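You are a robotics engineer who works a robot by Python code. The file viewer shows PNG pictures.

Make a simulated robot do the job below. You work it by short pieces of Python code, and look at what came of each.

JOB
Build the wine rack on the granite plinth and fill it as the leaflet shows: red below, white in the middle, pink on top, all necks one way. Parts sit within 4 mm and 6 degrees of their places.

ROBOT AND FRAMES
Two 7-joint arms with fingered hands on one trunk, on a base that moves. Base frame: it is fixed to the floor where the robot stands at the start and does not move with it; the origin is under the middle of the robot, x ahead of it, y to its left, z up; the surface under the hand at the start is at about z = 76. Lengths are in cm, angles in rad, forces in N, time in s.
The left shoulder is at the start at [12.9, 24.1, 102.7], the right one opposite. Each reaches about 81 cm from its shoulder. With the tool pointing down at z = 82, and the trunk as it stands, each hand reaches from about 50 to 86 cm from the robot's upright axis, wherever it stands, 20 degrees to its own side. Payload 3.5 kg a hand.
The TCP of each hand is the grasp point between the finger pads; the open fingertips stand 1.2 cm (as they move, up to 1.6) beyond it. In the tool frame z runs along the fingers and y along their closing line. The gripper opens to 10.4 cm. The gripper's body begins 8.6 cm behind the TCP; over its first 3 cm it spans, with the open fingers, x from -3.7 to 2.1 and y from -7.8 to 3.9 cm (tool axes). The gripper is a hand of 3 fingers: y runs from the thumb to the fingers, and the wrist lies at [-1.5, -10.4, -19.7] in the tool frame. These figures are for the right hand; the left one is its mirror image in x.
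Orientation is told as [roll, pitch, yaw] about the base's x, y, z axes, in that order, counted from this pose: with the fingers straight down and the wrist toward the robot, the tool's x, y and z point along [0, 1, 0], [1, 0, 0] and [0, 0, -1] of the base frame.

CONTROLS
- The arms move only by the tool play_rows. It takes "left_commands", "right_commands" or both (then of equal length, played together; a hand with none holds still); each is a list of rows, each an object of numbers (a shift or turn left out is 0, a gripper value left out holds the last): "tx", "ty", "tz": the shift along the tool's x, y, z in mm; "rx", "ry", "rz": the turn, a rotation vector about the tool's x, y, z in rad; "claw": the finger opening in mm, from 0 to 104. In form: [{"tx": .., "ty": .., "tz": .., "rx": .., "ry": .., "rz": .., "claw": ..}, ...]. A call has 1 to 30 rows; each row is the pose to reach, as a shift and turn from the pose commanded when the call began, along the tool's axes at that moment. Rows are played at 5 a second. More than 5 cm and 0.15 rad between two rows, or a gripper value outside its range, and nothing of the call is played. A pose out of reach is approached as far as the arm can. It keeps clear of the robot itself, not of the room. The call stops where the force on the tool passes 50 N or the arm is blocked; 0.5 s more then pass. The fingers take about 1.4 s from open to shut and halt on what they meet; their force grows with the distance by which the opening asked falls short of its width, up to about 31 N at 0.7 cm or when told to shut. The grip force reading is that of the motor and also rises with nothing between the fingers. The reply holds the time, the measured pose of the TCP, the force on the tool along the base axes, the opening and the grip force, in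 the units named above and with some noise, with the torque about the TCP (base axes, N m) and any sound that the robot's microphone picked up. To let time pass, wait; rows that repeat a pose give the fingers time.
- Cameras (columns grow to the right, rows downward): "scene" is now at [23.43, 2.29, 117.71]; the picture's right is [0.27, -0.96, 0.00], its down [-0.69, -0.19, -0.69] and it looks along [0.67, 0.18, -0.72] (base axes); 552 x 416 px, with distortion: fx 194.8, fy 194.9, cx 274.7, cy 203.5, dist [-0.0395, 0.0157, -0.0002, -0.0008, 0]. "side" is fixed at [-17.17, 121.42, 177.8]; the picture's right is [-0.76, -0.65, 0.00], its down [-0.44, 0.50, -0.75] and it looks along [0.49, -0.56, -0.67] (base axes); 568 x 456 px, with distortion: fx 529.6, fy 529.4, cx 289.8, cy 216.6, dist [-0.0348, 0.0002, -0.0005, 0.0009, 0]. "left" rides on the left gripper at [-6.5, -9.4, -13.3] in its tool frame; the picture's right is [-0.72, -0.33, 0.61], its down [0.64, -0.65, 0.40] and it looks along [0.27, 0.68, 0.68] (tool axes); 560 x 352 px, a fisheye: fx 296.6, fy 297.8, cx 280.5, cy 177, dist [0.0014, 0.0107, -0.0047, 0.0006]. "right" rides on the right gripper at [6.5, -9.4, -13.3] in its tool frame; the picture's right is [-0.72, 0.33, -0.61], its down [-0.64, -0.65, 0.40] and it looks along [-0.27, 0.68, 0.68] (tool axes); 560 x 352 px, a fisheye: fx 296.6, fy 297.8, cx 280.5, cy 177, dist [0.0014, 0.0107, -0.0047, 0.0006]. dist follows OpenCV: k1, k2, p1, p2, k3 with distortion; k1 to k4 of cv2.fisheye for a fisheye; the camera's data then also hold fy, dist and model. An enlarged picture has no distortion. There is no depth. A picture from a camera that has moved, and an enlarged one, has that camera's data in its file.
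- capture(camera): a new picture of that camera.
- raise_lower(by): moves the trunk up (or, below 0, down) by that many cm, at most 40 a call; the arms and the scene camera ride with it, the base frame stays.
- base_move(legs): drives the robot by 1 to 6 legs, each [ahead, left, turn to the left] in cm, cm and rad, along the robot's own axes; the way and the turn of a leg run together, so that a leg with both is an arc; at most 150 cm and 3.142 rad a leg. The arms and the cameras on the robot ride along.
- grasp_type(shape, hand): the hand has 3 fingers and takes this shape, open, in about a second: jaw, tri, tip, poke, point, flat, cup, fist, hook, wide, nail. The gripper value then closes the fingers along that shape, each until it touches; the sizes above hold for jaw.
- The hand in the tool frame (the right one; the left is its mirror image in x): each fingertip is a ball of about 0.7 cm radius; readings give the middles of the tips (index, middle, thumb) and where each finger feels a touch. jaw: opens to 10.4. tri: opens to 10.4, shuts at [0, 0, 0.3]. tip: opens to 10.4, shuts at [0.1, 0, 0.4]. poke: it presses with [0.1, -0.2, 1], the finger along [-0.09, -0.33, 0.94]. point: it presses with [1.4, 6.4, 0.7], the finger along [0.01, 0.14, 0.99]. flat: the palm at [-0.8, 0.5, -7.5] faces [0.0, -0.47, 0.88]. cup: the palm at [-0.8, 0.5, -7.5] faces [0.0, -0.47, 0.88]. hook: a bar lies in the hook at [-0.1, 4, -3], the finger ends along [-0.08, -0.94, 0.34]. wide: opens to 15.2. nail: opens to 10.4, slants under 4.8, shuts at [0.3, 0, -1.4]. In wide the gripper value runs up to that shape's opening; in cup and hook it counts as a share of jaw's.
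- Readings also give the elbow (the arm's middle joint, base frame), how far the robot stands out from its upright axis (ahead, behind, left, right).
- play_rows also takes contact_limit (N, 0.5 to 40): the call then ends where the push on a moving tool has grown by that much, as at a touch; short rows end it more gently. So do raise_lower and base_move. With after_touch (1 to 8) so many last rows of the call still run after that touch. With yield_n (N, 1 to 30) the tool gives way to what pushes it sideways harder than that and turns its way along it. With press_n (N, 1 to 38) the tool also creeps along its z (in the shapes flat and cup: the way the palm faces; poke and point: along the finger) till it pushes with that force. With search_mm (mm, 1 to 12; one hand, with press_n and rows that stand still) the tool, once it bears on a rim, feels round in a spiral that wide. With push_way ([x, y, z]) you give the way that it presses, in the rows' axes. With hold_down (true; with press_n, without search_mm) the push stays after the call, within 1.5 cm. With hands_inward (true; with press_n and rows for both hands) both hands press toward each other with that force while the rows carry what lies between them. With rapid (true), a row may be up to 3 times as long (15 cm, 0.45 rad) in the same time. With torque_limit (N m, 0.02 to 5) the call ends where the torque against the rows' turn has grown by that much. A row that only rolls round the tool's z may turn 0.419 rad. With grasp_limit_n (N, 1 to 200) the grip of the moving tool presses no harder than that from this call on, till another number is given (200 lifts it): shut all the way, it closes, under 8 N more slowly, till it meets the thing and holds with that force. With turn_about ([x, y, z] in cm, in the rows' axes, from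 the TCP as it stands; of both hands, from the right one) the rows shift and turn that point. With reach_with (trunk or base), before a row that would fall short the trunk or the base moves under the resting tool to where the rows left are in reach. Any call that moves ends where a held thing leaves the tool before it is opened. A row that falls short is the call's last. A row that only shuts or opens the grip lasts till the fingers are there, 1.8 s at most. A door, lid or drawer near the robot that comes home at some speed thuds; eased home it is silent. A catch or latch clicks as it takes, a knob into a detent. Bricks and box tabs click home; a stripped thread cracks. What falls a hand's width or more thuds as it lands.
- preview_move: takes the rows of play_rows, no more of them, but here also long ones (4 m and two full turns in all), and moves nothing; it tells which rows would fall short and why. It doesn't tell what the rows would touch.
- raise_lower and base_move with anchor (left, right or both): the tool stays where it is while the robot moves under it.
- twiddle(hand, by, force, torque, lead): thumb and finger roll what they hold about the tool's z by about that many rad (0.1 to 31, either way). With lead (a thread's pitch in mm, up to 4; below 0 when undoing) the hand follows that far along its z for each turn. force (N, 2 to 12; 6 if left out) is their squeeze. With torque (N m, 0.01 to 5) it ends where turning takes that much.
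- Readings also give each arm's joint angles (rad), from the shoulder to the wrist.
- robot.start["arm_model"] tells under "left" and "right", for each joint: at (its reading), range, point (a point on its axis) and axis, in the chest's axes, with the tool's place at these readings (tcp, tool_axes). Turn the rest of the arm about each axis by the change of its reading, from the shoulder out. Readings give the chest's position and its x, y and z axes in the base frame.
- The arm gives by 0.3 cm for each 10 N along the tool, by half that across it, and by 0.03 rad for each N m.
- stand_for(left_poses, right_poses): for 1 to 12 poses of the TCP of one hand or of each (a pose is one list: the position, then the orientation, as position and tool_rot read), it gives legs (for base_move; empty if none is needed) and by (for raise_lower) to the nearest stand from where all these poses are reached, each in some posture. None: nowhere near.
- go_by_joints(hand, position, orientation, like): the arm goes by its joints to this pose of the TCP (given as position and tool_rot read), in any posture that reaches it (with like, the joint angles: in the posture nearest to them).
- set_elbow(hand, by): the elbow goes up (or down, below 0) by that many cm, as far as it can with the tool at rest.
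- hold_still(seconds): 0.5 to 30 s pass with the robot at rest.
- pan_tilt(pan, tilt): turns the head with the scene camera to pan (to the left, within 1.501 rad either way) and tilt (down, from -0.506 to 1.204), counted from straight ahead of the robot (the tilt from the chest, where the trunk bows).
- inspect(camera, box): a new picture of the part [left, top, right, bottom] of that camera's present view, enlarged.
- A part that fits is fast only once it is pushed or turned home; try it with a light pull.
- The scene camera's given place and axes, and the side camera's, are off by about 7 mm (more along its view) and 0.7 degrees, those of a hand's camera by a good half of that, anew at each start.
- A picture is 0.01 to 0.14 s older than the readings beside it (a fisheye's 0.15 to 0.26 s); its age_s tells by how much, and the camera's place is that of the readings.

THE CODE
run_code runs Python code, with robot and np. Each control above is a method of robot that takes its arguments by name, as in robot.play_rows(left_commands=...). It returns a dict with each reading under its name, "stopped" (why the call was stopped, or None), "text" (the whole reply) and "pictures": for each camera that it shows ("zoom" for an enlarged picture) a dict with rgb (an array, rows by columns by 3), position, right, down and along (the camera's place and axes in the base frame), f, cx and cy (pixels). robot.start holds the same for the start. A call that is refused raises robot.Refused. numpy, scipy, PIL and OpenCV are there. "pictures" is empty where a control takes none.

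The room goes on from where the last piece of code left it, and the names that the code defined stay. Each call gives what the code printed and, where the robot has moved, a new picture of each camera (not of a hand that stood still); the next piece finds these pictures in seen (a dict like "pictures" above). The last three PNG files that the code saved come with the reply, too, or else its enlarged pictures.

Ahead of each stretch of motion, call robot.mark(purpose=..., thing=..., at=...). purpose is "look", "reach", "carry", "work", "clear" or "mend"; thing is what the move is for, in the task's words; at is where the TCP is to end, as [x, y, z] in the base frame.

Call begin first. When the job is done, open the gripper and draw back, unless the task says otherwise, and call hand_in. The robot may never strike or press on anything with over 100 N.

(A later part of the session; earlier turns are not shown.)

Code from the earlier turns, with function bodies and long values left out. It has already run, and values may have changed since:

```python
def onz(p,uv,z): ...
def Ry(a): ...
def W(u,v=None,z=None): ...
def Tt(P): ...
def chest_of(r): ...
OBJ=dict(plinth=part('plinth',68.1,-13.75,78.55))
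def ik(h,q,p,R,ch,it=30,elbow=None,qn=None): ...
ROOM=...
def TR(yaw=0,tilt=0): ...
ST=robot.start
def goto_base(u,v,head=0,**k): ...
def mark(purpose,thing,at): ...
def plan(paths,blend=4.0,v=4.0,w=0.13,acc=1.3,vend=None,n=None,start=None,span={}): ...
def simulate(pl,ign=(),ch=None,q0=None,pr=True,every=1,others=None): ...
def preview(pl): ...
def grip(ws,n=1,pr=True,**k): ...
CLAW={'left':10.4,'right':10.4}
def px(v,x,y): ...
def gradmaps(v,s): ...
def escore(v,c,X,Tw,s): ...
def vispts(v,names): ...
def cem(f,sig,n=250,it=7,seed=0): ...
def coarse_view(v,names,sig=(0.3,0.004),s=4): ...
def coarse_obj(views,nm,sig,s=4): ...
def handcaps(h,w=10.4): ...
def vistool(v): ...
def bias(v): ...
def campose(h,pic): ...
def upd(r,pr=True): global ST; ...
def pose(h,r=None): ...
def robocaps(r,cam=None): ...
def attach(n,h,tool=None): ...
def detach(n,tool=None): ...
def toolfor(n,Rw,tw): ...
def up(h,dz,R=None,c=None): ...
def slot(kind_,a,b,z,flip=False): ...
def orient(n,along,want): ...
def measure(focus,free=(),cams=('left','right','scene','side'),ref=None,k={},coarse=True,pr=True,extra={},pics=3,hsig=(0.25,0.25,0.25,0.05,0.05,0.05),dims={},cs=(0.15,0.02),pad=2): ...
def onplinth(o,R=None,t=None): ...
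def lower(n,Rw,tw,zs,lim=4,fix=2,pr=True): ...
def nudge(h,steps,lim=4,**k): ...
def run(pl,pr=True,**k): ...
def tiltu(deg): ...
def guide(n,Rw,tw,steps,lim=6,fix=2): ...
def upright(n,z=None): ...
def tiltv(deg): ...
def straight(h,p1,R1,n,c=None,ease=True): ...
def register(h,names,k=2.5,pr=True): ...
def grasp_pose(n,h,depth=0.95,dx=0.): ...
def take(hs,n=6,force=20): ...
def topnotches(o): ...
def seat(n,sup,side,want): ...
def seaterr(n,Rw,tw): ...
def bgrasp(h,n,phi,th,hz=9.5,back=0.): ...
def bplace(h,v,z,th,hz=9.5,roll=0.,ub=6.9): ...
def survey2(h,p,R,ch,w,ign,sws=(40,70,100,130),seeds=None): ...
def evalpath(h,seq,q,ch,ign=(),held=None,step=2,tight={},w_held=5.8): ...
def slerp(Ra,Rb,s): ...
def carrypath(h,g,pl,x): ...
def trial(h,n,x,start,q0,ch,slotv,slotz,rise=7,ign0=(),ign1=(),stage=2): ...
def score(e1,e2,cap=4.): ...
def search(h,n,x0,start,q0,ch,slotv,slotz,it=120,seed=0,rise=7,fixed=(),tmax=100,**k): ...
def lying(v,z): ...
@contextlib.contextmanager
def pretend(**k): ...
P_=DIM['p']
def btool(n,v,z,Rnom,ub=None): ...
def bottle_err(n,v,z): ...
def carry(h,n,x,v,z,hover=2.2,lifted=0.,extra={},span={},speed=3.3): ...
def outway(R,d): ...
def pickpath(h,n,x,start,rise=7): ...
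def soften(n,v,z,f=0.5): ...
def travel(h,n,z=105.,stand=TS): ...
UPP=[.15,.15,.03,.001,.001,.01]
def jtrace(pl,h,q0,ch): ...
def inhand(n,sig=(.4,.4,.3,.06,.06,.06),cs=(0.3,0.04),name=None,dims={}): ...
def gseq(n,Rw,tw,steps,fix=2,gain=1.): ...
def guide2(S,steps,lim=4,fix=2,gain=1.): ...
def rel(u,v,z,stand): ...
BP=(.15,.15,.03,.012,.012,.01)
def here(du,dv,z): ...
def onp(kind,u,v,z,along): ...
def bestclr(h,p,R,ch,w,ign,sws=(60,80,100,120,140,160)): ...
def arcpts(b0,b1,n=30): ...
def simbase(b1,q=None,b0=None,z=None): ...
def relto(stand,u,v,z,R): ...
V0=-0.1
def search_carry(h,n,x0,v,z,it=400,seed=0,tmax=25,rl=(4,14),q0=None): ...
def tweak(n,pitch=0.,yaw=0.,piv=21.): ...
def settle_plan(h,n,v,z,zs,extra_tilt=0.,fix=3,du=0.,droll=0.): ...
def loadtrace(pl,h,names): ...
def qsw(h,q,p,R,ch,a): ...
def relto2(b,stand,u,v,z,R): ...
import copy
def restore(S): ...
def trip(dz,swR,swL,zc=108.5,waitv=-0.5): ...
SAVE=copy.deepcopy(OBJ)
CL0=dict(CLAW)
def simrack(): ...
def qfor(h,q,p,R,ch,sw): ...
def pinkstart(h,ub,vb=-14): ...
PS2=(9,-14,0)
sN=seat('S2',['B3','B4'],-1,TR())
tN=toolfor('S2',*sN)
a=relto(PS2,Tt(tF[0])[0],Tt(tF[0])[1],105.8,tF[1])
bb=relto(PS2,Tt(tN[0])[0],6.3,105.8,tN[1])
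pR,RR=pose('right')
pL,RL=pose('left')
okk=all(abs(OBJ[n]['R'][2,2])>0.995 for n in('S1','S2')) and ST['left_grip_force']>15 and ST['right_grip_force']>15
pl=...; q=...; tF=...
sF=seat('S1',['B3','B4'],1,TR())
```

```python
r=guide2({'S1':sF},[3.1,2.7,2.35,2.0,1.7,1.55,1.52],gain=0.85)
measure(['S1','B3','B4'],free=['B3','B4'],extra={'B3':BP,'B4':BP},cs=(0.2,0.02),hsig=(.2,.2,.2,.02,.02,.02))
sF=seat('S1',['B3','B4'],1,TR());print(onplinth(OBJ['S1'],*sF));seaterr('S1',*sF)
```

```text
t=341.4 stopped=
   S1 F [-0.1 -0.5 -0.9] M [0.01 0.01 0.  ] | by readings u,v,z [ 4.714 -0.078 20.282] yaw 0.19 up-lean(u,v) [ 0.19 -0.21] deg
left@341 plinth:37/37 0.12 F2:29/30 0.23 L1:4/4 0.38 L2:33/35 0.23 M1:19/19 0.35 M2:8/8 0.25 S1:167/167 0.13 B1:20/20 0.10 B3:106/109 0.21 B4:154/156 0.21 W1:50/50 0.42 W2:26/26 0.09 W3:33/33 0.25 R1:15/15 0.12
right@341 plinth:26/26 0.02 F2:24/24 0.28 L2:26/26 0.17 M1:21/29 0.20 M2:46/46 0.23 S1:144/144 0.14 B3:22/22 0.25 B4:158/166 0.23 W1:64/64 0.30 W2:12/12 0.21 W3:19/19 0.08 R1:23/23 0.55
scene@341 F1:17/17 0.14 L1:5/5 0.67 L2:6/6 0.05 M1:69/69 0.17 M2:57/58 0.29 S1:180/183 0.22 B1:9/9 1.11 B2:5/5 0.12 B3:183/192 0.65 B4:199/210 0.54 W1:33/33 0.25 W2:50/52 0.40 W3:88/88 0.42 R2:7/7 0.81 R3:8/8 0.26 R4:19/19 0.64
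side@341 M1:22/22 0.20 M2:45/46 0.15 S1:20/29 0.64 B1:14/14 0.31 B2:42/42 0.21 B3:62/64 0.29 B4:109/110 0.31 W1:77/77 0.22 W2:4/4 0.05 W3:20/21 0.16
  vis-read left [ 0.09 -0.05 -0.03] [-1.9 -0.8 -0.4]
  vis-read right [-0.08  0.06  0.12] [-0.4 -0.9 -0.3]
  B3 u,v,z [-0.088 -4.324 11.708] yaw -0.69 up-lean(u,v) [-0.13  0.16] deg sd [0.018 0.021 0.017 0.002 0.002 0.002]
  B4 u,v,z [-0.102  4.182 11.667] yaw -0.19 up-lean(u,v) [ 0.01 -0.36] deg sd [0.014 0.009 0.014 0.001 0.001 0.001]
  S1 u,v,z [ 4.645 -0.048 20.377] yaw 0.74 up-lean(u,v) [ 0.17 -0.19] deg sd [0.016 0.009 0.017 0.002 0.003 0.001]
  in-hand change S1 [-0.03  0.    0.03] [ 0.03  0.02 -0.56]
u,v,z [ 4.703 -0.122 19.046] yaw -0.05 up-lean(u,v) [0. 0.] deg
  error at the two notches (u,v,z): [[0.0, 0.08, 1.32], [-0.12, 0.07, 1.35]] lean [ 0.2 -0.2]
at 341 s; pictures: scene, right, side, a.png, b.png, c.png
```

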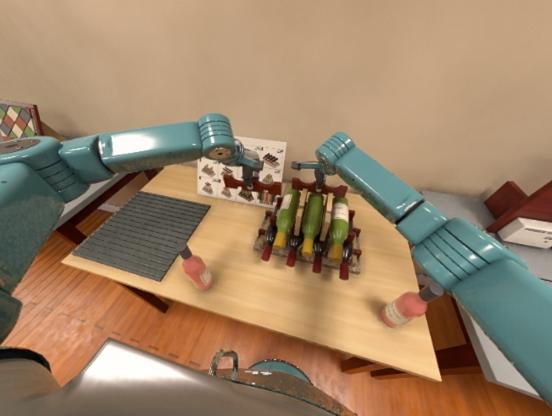

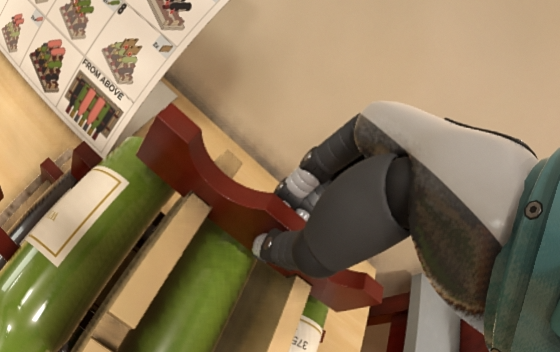

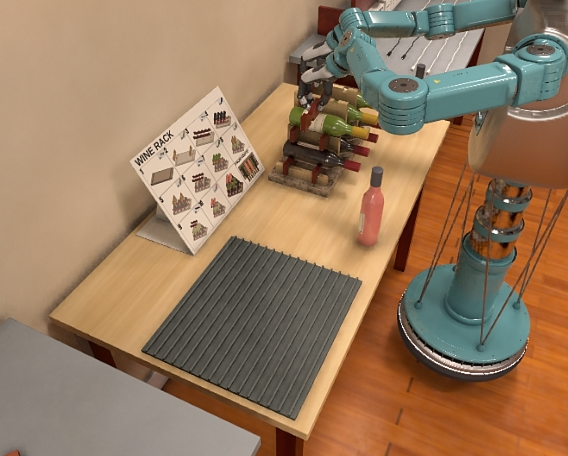

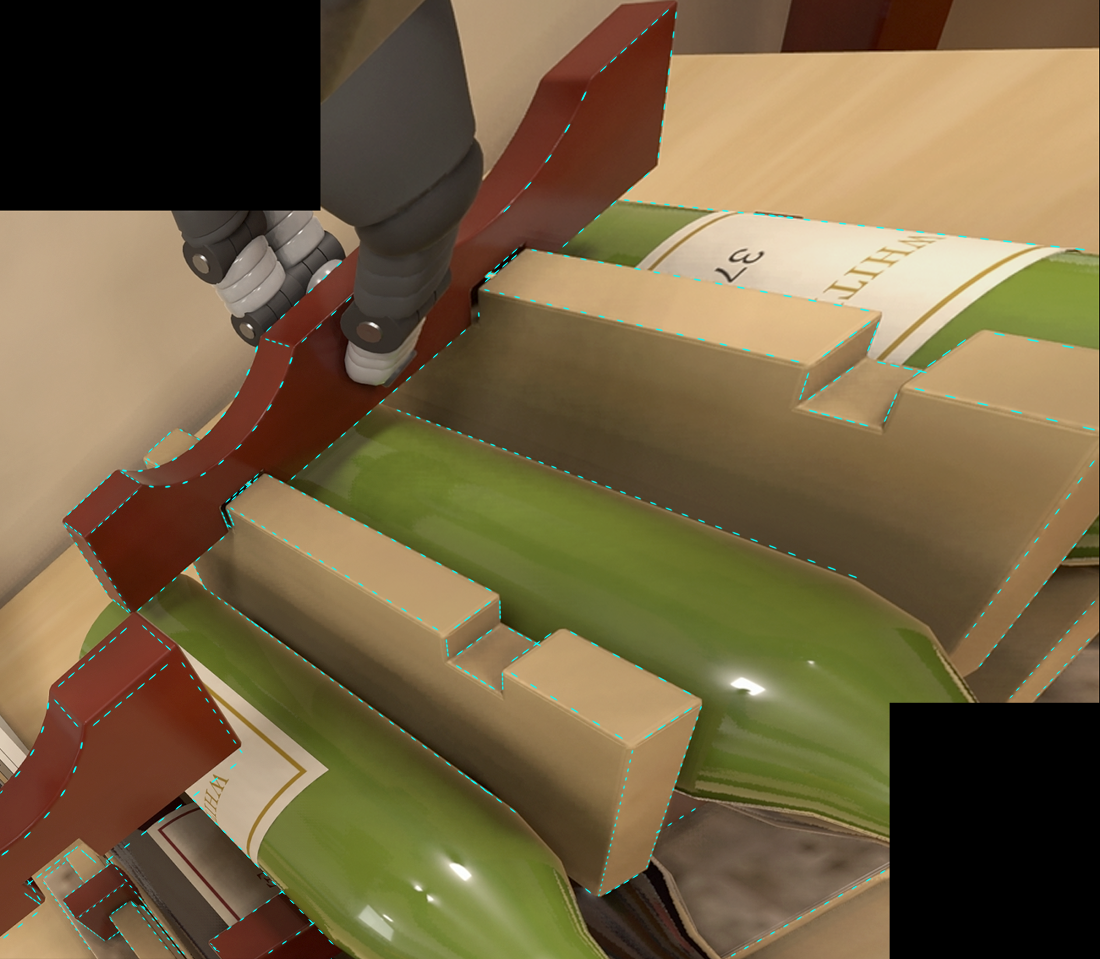

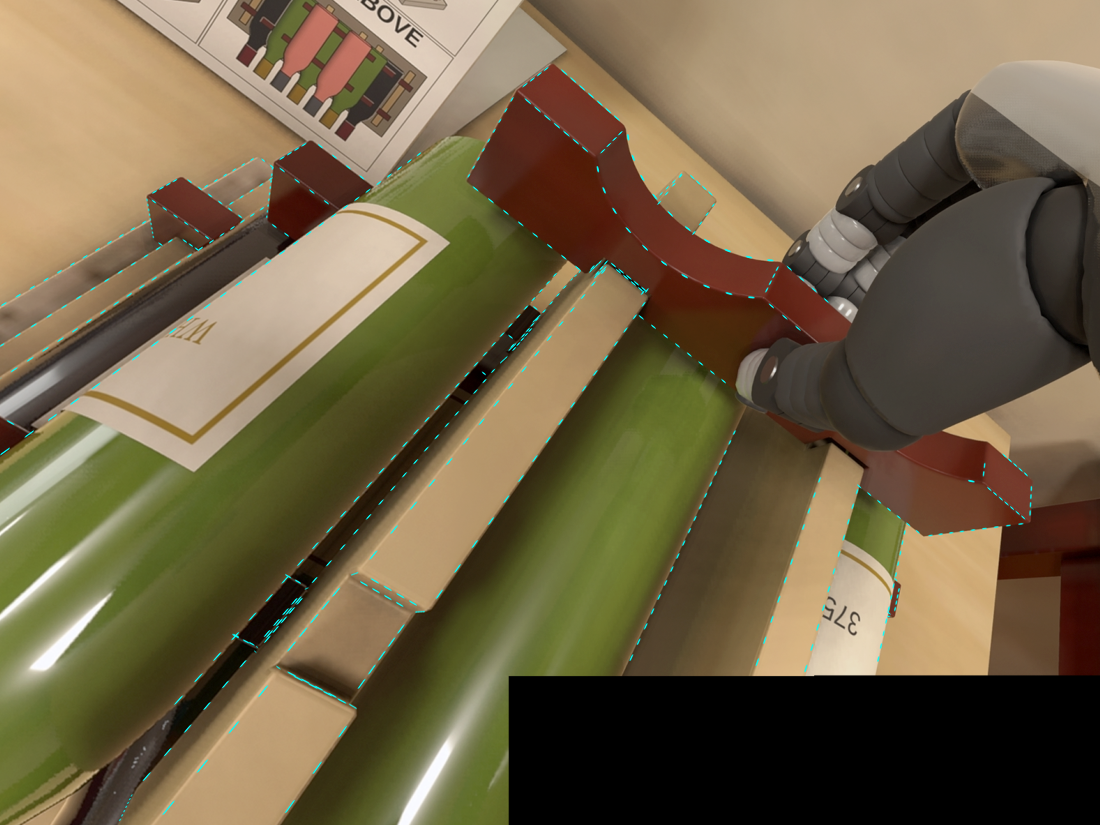

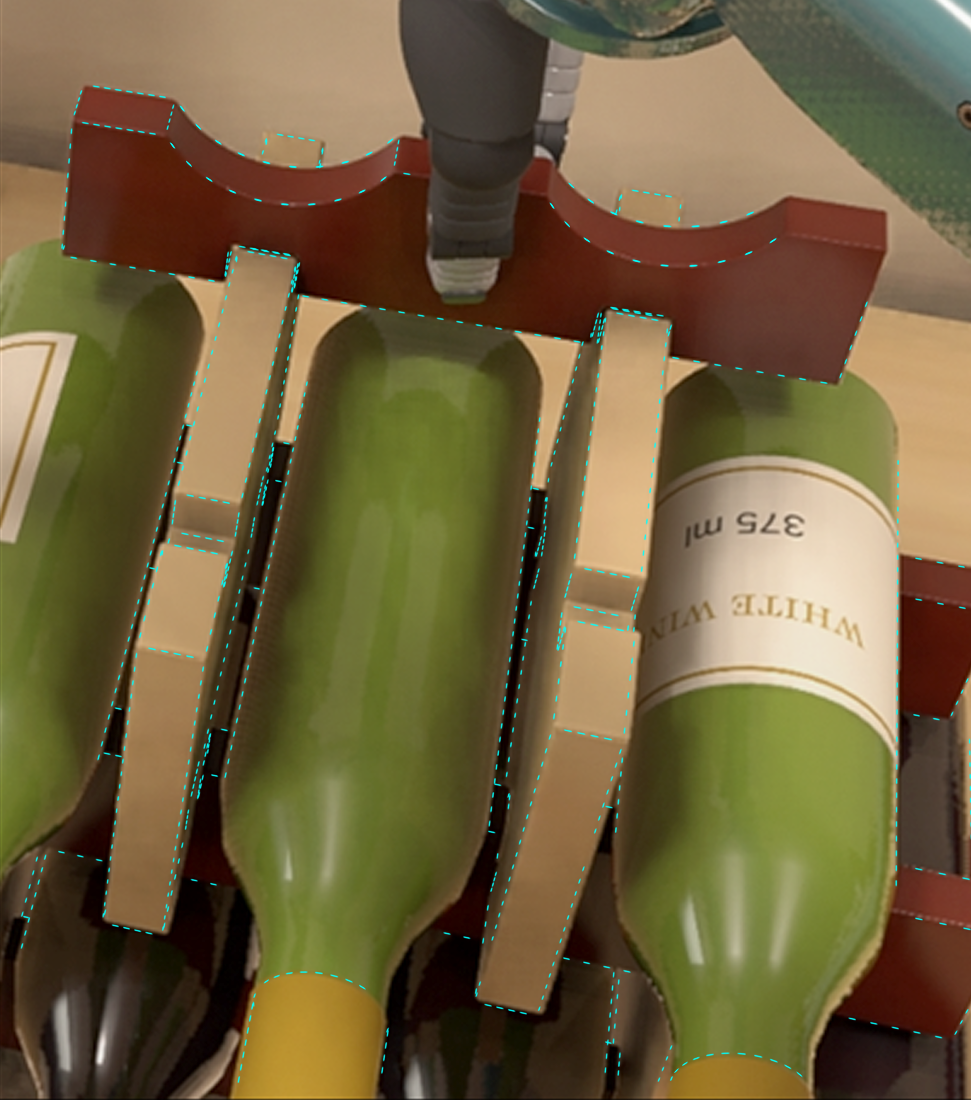

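```python
r=guide2({'S1':sF},[1.38,1.35,1.2,1.0,0.75,0.5,0.3,0.17,0.1,0.04],gain=0.95)
measure(['S1','B3','B4'],cs=(0.2,0.02),hsig=(.2,.2,.2,.02,.02,.02),pics=2)
seaterr('S1',*sF)
```

```text
t=343.8 stopped=
   S1 F [0.1 0.1 0.5] M [-0.    0.02  0.02] | by readings u,v,z [ 4.697 -0.13  19.022] yaw 0.20 up-lean(u,v) [ 0.2  -0.44] deg
left@344 plinth:36/36 0.12 F2:29/30 0.25 L1:4/4 0.28 L2:34/35 0.19 M1:17/17 0.37 M2:8/8 0.20 S1:120/122 0.13 B1:18/18 0.23 B3:102/103 0.31 B4:159/160 0.21 W1:50/50 0.36 W2:23/23 0.05 W3:31/31 0.25 R1:14/14 0.16
right@344 plinth:25/25 0.05 F2:24/24 0.27 L2:26/26 0.19 M1:17/25 0.22 M2:43/43 0.19 S1:134/134 0.14 B3:20/20 0.22 B4:154/162 0.20 W1:64/64 0.35 W2:12/12 0.05 W3:16/16 0.13 R1:23/23 0.55
scene@344 F1:3/3 0.09 L1:6/6 0.56 L2:4/4 0.34 M1:64/64 0.15 M2:58/58 0.12 S1:158/159 0.15 B1:9/9 0.92 B2:5/5 0.10 B3:176/197 0.42 B4:191/201 0.52 W1:33/33 0.31 W2:53/54 0.43 W3:90/91 0.42 R2:7/7 0.68 R3:8/8 0.37 R4:19/19 0.73
side@344 M1:22/22 0.27 M2:45/46 0.18 S1:20/30 0.35 B1:14/14 0.27 B2:42/42 0.18 B3:62/64 0.25 B4:110/112 0.27 W1:69/69 0.23 W2:4/4 0.01 W3:21/21 0.15
  vis-read left [ 0.11 -0.03 -0.04] [-2.  -0.2 -0.4]
  vis-read right [-0.02 -0.01  0.13] [-4.4 -0.4  0.6]
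  S1 u,v,z [ 4.687 -0.145 19.146] yaw 0.16 up-lean(u,v) [ 0.22 -0.06] deg sd [0.014 0.008 0.016 0.002 0.003 0.001]
  in-hand change S1 [0.01 0.01 0.01] [ 0.04 -0.13  0.08]
  error at the two notches (u,v,z): [[-0.0, -0.02, 0.1], [-0.03, -0.02, 0.1]] lean [ 0.2 -0.1]
at 344 s; pictures: scene, right, side, a.png, b.png
```

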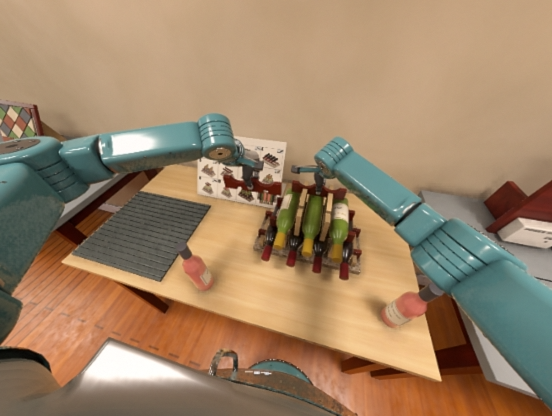

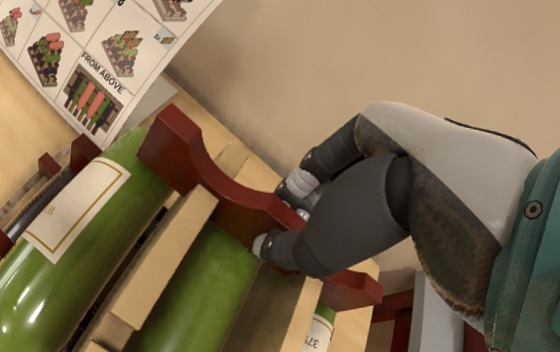

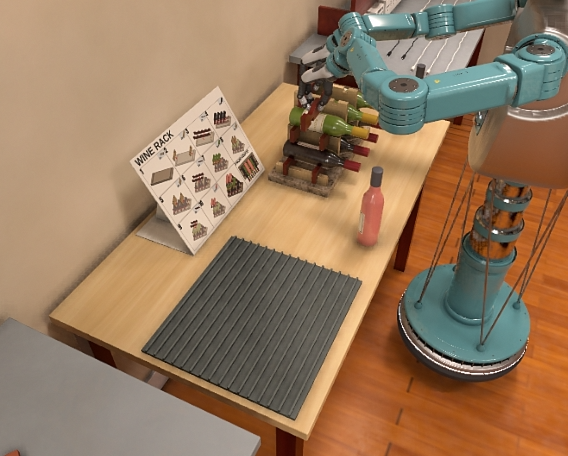

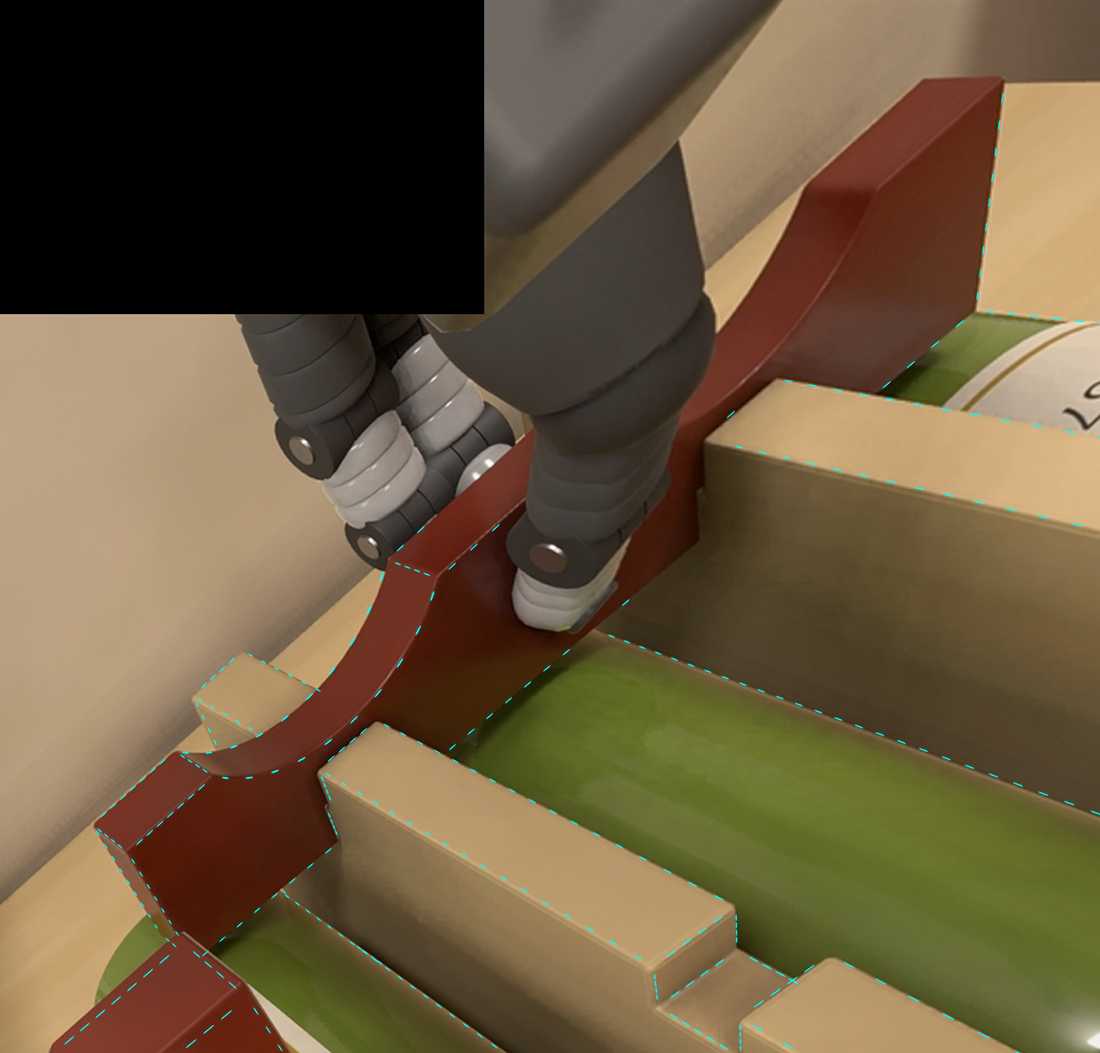

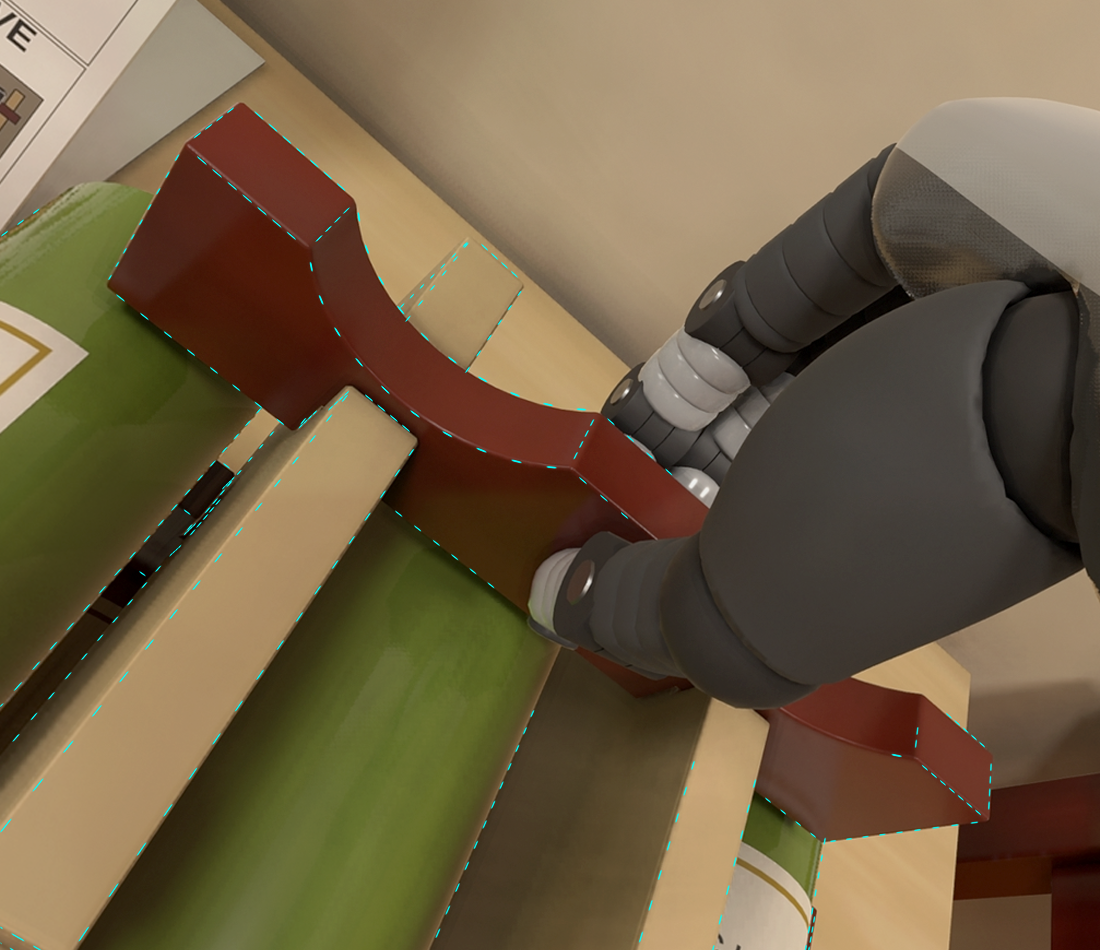

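```python
detach('S1');upright('S1');print(onplinth(OBJ['S1']))
mark('clear','short rail',pose('right')[0]+[0,0,5])
grip({'right':2.4},n=1)
SAVE=copy.deepcopy(OBJ);CL0=dict(CLAW)
sN=seat('S2',['B3','B4'],-1,TR())
ZP=24.80
def simrack():
    restore(SAVE);OBJ['S2']=dict(kind=SAVE['S2']['kind'],R=sN[0],t=sN[1])
simrack()
pR,RR=pose('right');ch=chest_of(ST)
stR=(pR+[0,0,4.5],RR,2.4);q0=ik('right',ST['right_joint angles'],stR[0],RR,ch)[0]
out=[]
for sd_,phi in ((1,85),(2,70),(3,100)):
    x0={'phi': phi, 'th': 25, 'v1': [-0.84, -20, 15], 's1': 0.56, 'lift': 8, 'over': 5, 's2': 0.58, 'v2': [-3.45, -4.51, 7.35], 'r2': [0.12, -0.11, -0.01], 'roll': 11, 'cw': 7.6}
    out.append(search('right','P2',x0,stR,q0,ch,V0-P_/2,ZP,it=400,rise=0,seed=sd_,tmax=28))
restore(SAVE);CLAW.update(CL0)
print(type(out[0]),len(out[0]))
```

```text
u,v,z [ 4.687 -0.145 19.146] yaw 0.16 up-lean(u,v) [0. 0.] deg
t=345.0 stopped=None base [  8.821 -14.991   0.009] chest [ 11.503 -14.962 128.61 ]
  left [ 63.31   5.83 105.66] [-0.3 -0.1  0. ] w 0.69 gf 19.8 F [-0.   0.2 -1. ] sw 86 el [ 36.  29. 126.] [ 1.5   0.82 -1.49  1.84  0.91 -1.25  1.1 ]
  right [ 72.73 -14.31  99.89] [ 0.2 -1.4  0.3] w 2.19 gf 0.1 F [ 0.1 -0.1  0.2] sw 56 el [ 42. -35. 118.] [ 1.24 -0.03 -1.12  0.95  0.46 -1.25  0.91]
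   tips right [[0.5, 1.92, 0.34], [-1.14, 1.89, 0.43], [-0.02, -2.05, 0.25]] []
P2 right score 6.6 {'phi': 104.69, 'th': 36.0, 'v1': [-0.84, -20.0, 15.0], 's1': 0.62, 'lift': 3.82, 'over': 5.0, 's2': 0.71, 'v2': [8.59, 1.81, 15.42], 'r2': [-0.05, 0.1, 0.05], 'roll': 10.29, 'cw': 7.6}
    {'ok': np.True_, 'err': 0.01, 'q': [0.01, 0.82, -0.24, 1.36, 2.07, -0.96, -0.56], 'clr': 3.29, 'who': 'th3-P2@23/24', 'dq': 0.17, 'rows': 24, 'mg': 0.79, 'mgp': 0.39, 'sw': 72.08}
    {'ok': np.True_, 'err': 0.01, 'q': [0.92, 0.45, -0.86, 1.61, 1.09, -0.87, -0.95], 'clr': 3.09, 'who': 'load-S1@18/19', 'dq': 0.13, 'rows': 19, 'mg': 0.85, 'mgp': 0.75, 'sw': 51.08}
P2 right score 6.7 {'phi': 121.92, 'th': 36.0, 'v1': [1.54, -19.67, 7.43], 's1': 0.56, 'lift': 8, 'over': 5, 's2': 0.71, 'v2': [-3.45, -4.51, 7.35], 'r2': [0.51, 0.21, -0.21], 'roll': 13.42, 'cw': 7.6}
    {'ok': np.True_, 'err': 0.01, 'q': [0.31, 0.78, -0.43, 1.09, 2.05, -1.28, -0.72], 'clr': 3.29, 'who': 'th3-P2@21/22', 'dq': 0.18, 'rows': 22, 'mg': 0.73, 'mgp': 0.39, 'sw': 68.95}
    {'ok': np.True_, 'err': 0.01, 'q': [0.89, 0.46, -0.83, 1.61, 1.13, -0.83, -0.99], 'clr': 3.09, 'who': 'load-S1@19/20', 'dq': 0.14, 'rows': 20, 'mg': 0.86, 'mgp': 0.58, 'sw': 49.94}
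P2 right score 6.5 {'phi': 105.66, 'th': 36.0, 'v1': [-0.84, -20.0, 15.0], 's1': 0.5, 'lift': 6.57, 'over': 5, 's2': 0.58, 'v2': [-3.45, -4.51, 7.35], 'r2': [0.12, -0.11, -0.01], 'roll': 11, 'cw': 7.6}
    {'ok': np.True_, 'err': 0.01, 'q': [0.04, 0.85, -0.3, 1.34, 2.12, -0.95, -0.59], 'clr': 3.29, 'who': 'th3-P2@23/24', 'dq': 0.18, 'rows': 24, 'mg': 0.74, 'mgp': 0.39, 'sw': 74.68}
    {'ok': np.True_, 'err': 0.01, 'q': [0.91, 0.45, -0.84, 1.61, 1.1, -0.87, -0.96], 'clr': 3.09, 'who': 'load-S1@19/20', 'dq': 0.16, 'rows': 20, 'mg': 0.85, 'mgp': 0.47, 'sw': 50.47}
<class 'tuple'> 2
at 345 s; pictures: scene, right, side
```

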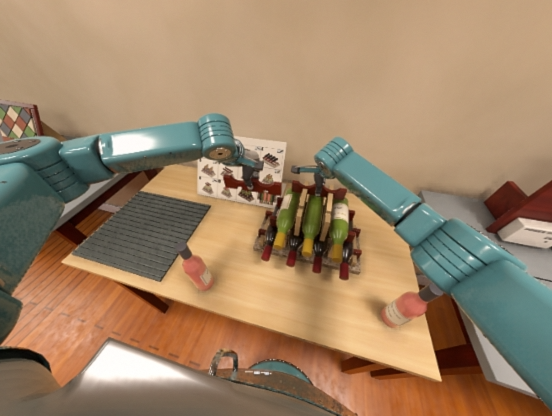

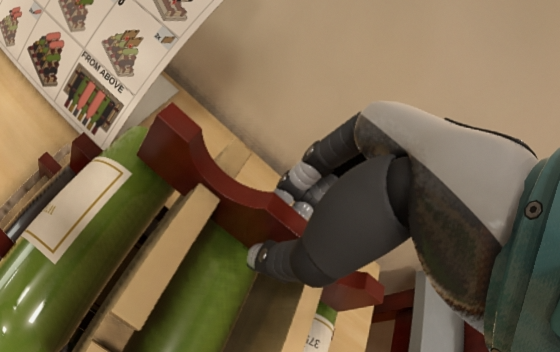

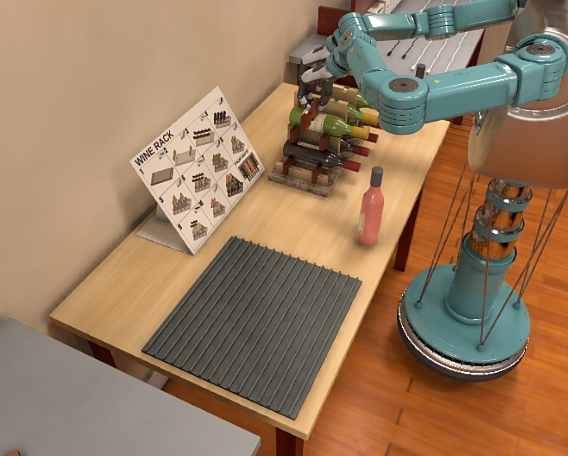

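```python
ps=seen['scene']
for uv in [(520,243),(500,222),(470,235),(420,193),(551,330),(440,380)]: print(uv,Tt(onz(ps,uv,76)).round(0))
print(list(ROOM.keys()))
simrack()
out=[]
for sd_,phi,v1 in ((1,95,[-0.84,-20,15]),(2,110,[1.5,-19.7,7.4])):
    x0={'phi': phi, 'th': 28, 'v1': v1, 's1': 0.56, 'lift': 8, 'over': 5, 's2': 0.62, 'v2': [-3.45, -4.51, 7.35], 'r2': [0.12, -0.11, -0.01], 'roll': 11, 'cw': 7.6}
    out.append(search('right','P2',x0,stR,q0,ch,V0-P_/2,ZP,it=400,rise=0,seed=sd_,tmax=28,fixed=('th',)))
restore(SAVE);CLAW.update(CL0)
print([type(a) for a in out[0]])
```

```text
(520, 243) [[ 90. -98.  76.]]
(500, 222) [[101. -96.  76.]]
(470, 235) [[ 89. -80.  76.]]
(420, 193) [[112. -65.  76.]]
(551, 330) [[ 56. -88.  76.]]
(440, 380) [[ 34. -54.  76.]]
['table', 'tray', 'wall', 'leaflet', 'lstand']
P2 right score 6.7 {'phi': 117.56, 'th': 28, 'v1': [1.64, -22.34, 6.77], 's1': 0.63, 'lift': 6.92, 'over': 5.03, 's2': 0.54, 'v2': [-2.73, 1.2, 10.68], 'r2': [0.12, -0.11, -0.01], 'roll': 12.13, 'cw': 7.6}
    {'ok': np.True_, 'err': 0.01, 'q': [0.31, 0.71, -0.36, 0.95, 2.09, -1.37, -0.71], 'clr': 3.29, 'who': 'th3-P2@22/23', 'dq': 0.18, 'rows': 23, 'mg': 0.64, 'mgp': 0.39, 'sw': 64.96}
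    {'ok': np.True_, 'err': 0.01, 'q': [0.95, 0.4, -0.8, 1.5, 1.24, -0.98, -1.02], 'clr': 3.09, 'who': 'load-S1@18/19', 'dq': 0.15, 'rows': 19, 'mg': 0.8, 'mgp': 0.59, 'sw': 47.79}
P2 right score 6.7 {'phi': 115.45, 'th': 28, 'v1': [-0.79, -16.24, 9.15], 's1': 0.56, 'lift': 6.89, 'over': 5.0, 's2': 0.56, 'v2': [-3.45, -4.51, 7.35], 'r2': [0.12, -0.11, -0.01], 'roll': 8.05, 'cw': 7.6}
    {'ok': np.True_, 'err': 0.01, 'q': [0.27, 0.73, -0.37, 0.99, 2.13, -1.31, -0.7], 'clr': 3.29, 'who': 'th3-P2@21/22', 'dq': 0.18, 'rows': 22, 'mg': 0.69, 'mgp': 0.39, 'sw': 67.15}
    {'ok': np.True_, 'err': 0.01, 'q': [0.99, 0.39, -0.83, 1.5, 1.18, -1.03, -0.97], 'clr': 3.09, 'who': 'load-S1@19/20', 'dq': 0.14, 'rows': 20, 'mg': 0.79, 'mgp': 0.64, 'sw': 48.91}
[<class 'dict'>, <class 'tuple'>]
at 345 s; pictures: none, as the robot has not moved
```

```python
xP2=out[0][0]
inhand('S2');upd(ST,False)
sN=seat('S2',['B3','B4'],-1,TR());tN=toolfor('S2',*sN)
wp,gP2=pickpath('right','P2',xP2,stR,rise=0)
pL,RL=pose('left')
pl=plan({'right':[stR]+wp,'left':[(tN[0]+W(0,3,5.6),tN[1],CLAW['left']),(tN[0]+[0,0,3.3],tN[1],CLAW['left'])]},blend=4,span={'left':(0.25,1.0)},vend=0.6)
q,mn,er=simulate(pl)
for x_,y_ in zip(pl['right'],pl['left']): print(Tt(x_[0]).round(1),round(x_[2],1),Tt(y_[0]).round(1))
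print(preview(pl)['text'][:300])
```

```text
left@345 S2:151/152 0.09
  in hand S2 t [-0.36 -0.1   2.58] change [-0.1   0.02 -0.02] [-1.18 -0.03 -1.28] up in tool [ 0.019  0.027 -0.999] x [ 1.    -0.007  0.019]
rows 21 | r.idx3-S1 0.4@0, r.th3-S1 0.8@1, l.load-B3 1.0@20, l.load-B4 1.0@20, r.mid3-S1 1.5@3, r.mid3-B3 1.7@0, r.idx3-B4 2.4@0, r.th3-W3 2.8@0, l.mid3-B4 3.0@20
   right ikerr 0.01 end [ 0.53  0.73 -0.39  0.67  2.07 -1.55 -0.76] sw 62 margin [1.68 0.38 1.46 0.64 0.79 0.45 2.09] maxstep 0.17
   left ikerr 0.01 end [ 1.48  0.24 -1.55  1.58  0.75 -1.41  1.38] sw 84 margin [1.45 0.64 1.01 0.67 1.96 0.58 1.63] maxstep 0.07
[ 72.7 -14.3 100.7] 2.4 [ 63.3   5.8 105.7]
[ 72.7 -14.4 102.8] 2.4 [ 63.3   5.8 105.7]
[ 72.1 -16.9 104.3] 2.7 [ 63.3   5.8 105.7]
[ 71.1 -20.7 104.1] 3.2 [ 63.3   5.8 105.7]
[ 70.1 -24.4 104. ] 3.7 [ 63.3   5.8 105.7]
[ 69.2 -28.2 103.9] 4.2 [ 63.3   5.6 105.7]
[ 68.2 -31.9 103.7] 4.7 [ 63.3   4.9 105.6]
[ 67.2 -35.7 103.6] 5.2 [ 63.3   3.7 105.6]
[ 66.3 -39.5 103.4] 5.7 [ 63.3   2.1 105.6]
[ 65.3 -43.2 103.3] 6.2 [ 63.3  -0.  105.6]
[ 64.4 -47.  103.2] 6.7 [ 63.3  -2.4 105.5]
[ 63.4 -50.7 103. ] 7.2 [ 63.3  -4.6 105.5]
[ 61.6 -53.4 101.8] 7.6 [ 63.3  -6.5 105.4]
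[ 59.1 -52.6  99. ] 7.6 [ 63.2  -8.2 105.4]
[ 56.6 -51.7  96.2] 7.6 [ 63.2  -9.7 105.2]
[ 54.4 -50.9  93.8] 7.6 [ 63.2 -11.  104.9]
[ 52.6 -50.2  91.8] 7.6 [ 63.2 -12.  104.4]
[ 51.2 -49.7  90.2] 7.6 [ 63.2 -12.7 103.9]
[ 50.2 -49.3  89. ] 7.6 [ 63.2 -13.2 103.5]
[ 49.5 -49.   88.2] 7.6 [ 63.2 -13.6 103.2]
[ 49.1 -48.9  87.9] 7.6 [ 63.2 -13.8 103.1]
preview: every row is in reach
left fingertips at the last pose, as now bent (base frame): [[65.8, 3.6, 102.8], [65.4, 5.5, 102.8], [63.4, 3.7, 102.8]]
right fingertips at the last pose, as now bent (base frame): [[61.6, -31.7, 88.3], [62.2, -32.2, 86.8], [59.0, -34.6, 87.9]]
every row is in reach
left fingertips at the last pose, as now bent (base frame): [[65.8, 3.6, 102.8], [65.4, 5.5, 102.8], [63.4, 3.7, 102.8]]
right fingertips at the last pose, as now bent (base frame): [[61.6, -31.7, 88.3], [62.2, -32.2, 86.8], [59.0, -34.6, 87.9]]
at 345 s; pictures: scene, side, 2516_zoom.png, 2517_zoom.png, 2518_zoom.png
```

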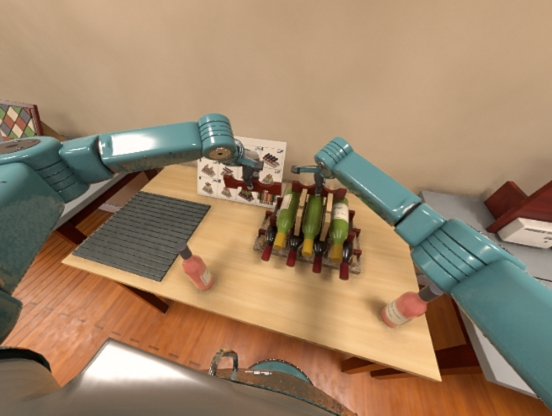

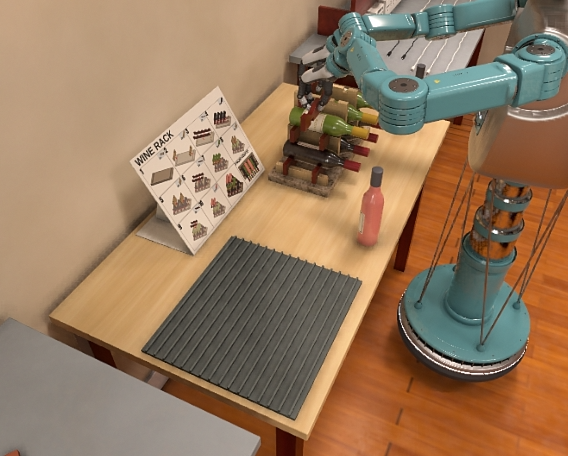

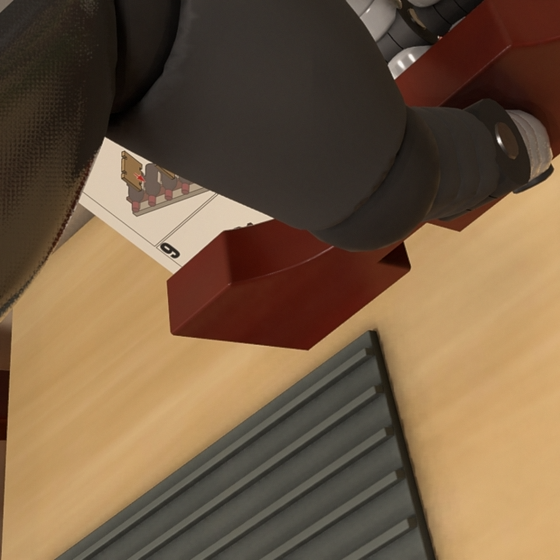

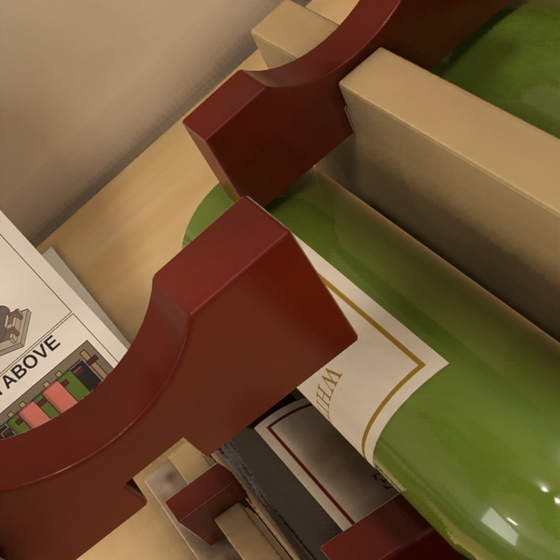

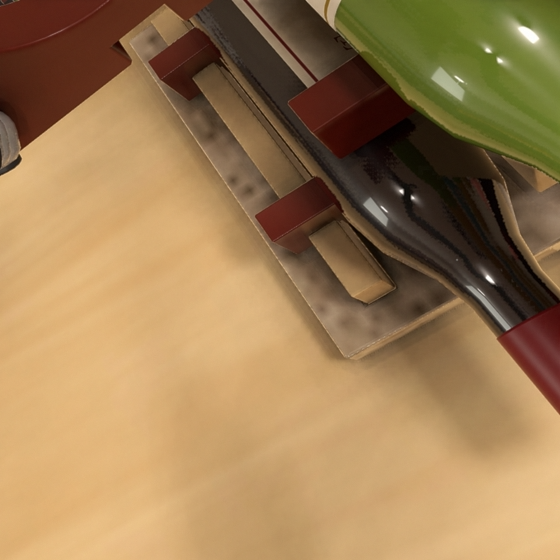

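```python
stR2=(stR[0]+[0,0,1.7],stR[1],2.4)
wp,gP2=pickpath('right','P2',xP2,stR,rise=0)
pl=plan({'right':[stR2]+wp,'left':[(tN[0]+W(0,3,5.6),tN[1],CLAW['left']),(tN[0]+[0,0,3.4],tN[1],CLAW['left'])]},blend=4,span={'left':(0.25,1.0)},vend=0.5)
q,mn,er=simulate(pl)
mark('carry','short rail',tN[0])
r=run(pl)
measure(['S2','S1','B3','B4'],free=['S1','B3','B4'],cams=('left','scene','side'),extra={'B3':BP,'B4':BP,'S1':UPP},cs=(0.25,0.02),hsig=(.2,.2,.2,.02,.02,.02))
sN=seat('S2',['B3','B4'],-1,TR());print(onplinth(OBJ['S2'],*sN));seaterr('S2',*sN)
```

```text
rows 22 | r.idx3-S1 0.4@0, r.th3-S1 0.8@1, l.load-B3 1.1@21, l.load-B4 1.1@21, r.mid3-B3 1.7@0, r.idx3-B4 2.4@0, r.mid3-S1 2.7@4, r.th3-W3 2.8@0, l.mid3-B4 3.1@21
   right ikerr 0.01 end [ 0.52  0.73 -0.37  0.67  2.06 -1.56 -0.76] sw 61 margin [1.66 0.38 1.46 0.64 0.81 0.45 2.1 ] maxstep 0.19
   left ikerr 0.01 end [ 1.48  0.24 -1.55  1.58  0.75 -1.42  1.38] sw 84 margin [1.45 0.64 1.01 0.67 1.96 0.58 1.63] maxstep 0.06
t=349.7 stopped=None base [  8.821 -14.991   0.009] chest [ 11.516 -14.955 128.59 ]
  left [ 63.53 -13.83 103.15] [ 1.2 -1.6 -0.4] w 0.73 gf 19.9 F [ 0.1  0.9 -0.3] sw 84 el [ 43.  14. 124.] [ 1.48  0.23 -1.55  1.56  0.75 -1.42  1.37]
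  right [ 49.14 -48.78  88.03] [61.4 -0.2 27.4] w 7.55 gf 0.0 F [ 0.4  0.6 -1.1] sw 60 el [ 26. -58. 109.] [ 0.49  0.74 -0.33  0.73  2.04 -1.54 -0.74]
   miss right [-0.01  0.12  0.16] [-7.4 -7.5 -3. ]
   miss left [ 0.3  -0.05 -0.  ] [ 2.3 -1.5  1.3]
left@350 plinth:36/36 0.37 F1:17/17 0.28 L2:26/26 0.32 M1:30/31 0.15 M2:26/26 0.12 S1:109/111 0.08 S2:159/159 0.13 B2:38/38 0.28 B3:159/163 0.28 B4:64/64 0.20 W1:5/11 0.71 W2:57/57 0.43 W3:43/44 0.18 R2:9/10 0.39 R3:31/33 0.22 R4:18/18 0.27
scene@350 plinth:14/15 0.46 F1:17/17 0.25 L1:18/18 0.33 L2:17/17 0.32 M1:69/69 0.18 M2:29/29 0.16 S1:29/39 0.34 S2:180/183 0.17 B1:8/9 0.63 B2:27/29 0.23 B3:132/143 0.55 B4:129/133 0.46 W1:58/58 0.42 W2:45/45 0.37 W3:63/63 0.49 R2:7/8 0.73 R3:8/8 0.46 R4:19/19 0.77
side@350 M1:22/22 0.19 M2:48/48 0.19 S1:173/176 0.14 S2:131/134 0.14 B1:12/12 0.23 B2:45/45 0.13 B3:111/112 0.26 B4:104/112 0.26 W1:88/90 0.18 W3:18/19 0.14
  vis-read left [-0.11 -0.03  0.11] [ 1.2 -1.1  1.1]
  S1 u,v,z [ 4.68  -0.168 19.12 ] yaw 0.19 up-lean(u,v) [-0.17 -0.04] deg sd [0.016 0.012 0.015 0.001 0.001 0.002]
  B3 u,v,z [-0.077 -4.427 11.648] yaw -0.24 up-lean(u,v) [-0.1   0.47] deg sd [0.018 0.014 0.014 0.002 0.002 0.001]
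  B4 u,v,z [-0.081  4.086 11.662] yaw 0.20 up-lean(u,v) [-0.09  0.3 ] deg sd [0.016 0.024 0.016 0.003 0.002 0.003]
  S2 u,v,z [-4.693 -0.004 22.557] yaw 2.32 up-lean(u,v) [-0.76 -1.63] deg sd [0.015 0.012 0.019 0.002 0.003 0.002]
  in-hand change S2 [ 0.11  0.02 -0.01] [-0.59  1.48 -2.19]
u,v,z [-4.9   -0.111 19.001] yaw 0.02 up-lean(u,v) [0. 0.] deg
  error at the two notches (u,v,z): [[0.38, 0.11, 3.44], [0.04, 0.1, 3.67]] lean [-0.8 -1.6]
at 350 s; pictures: scene, right, left, side, a.png, b.png, c.png
```

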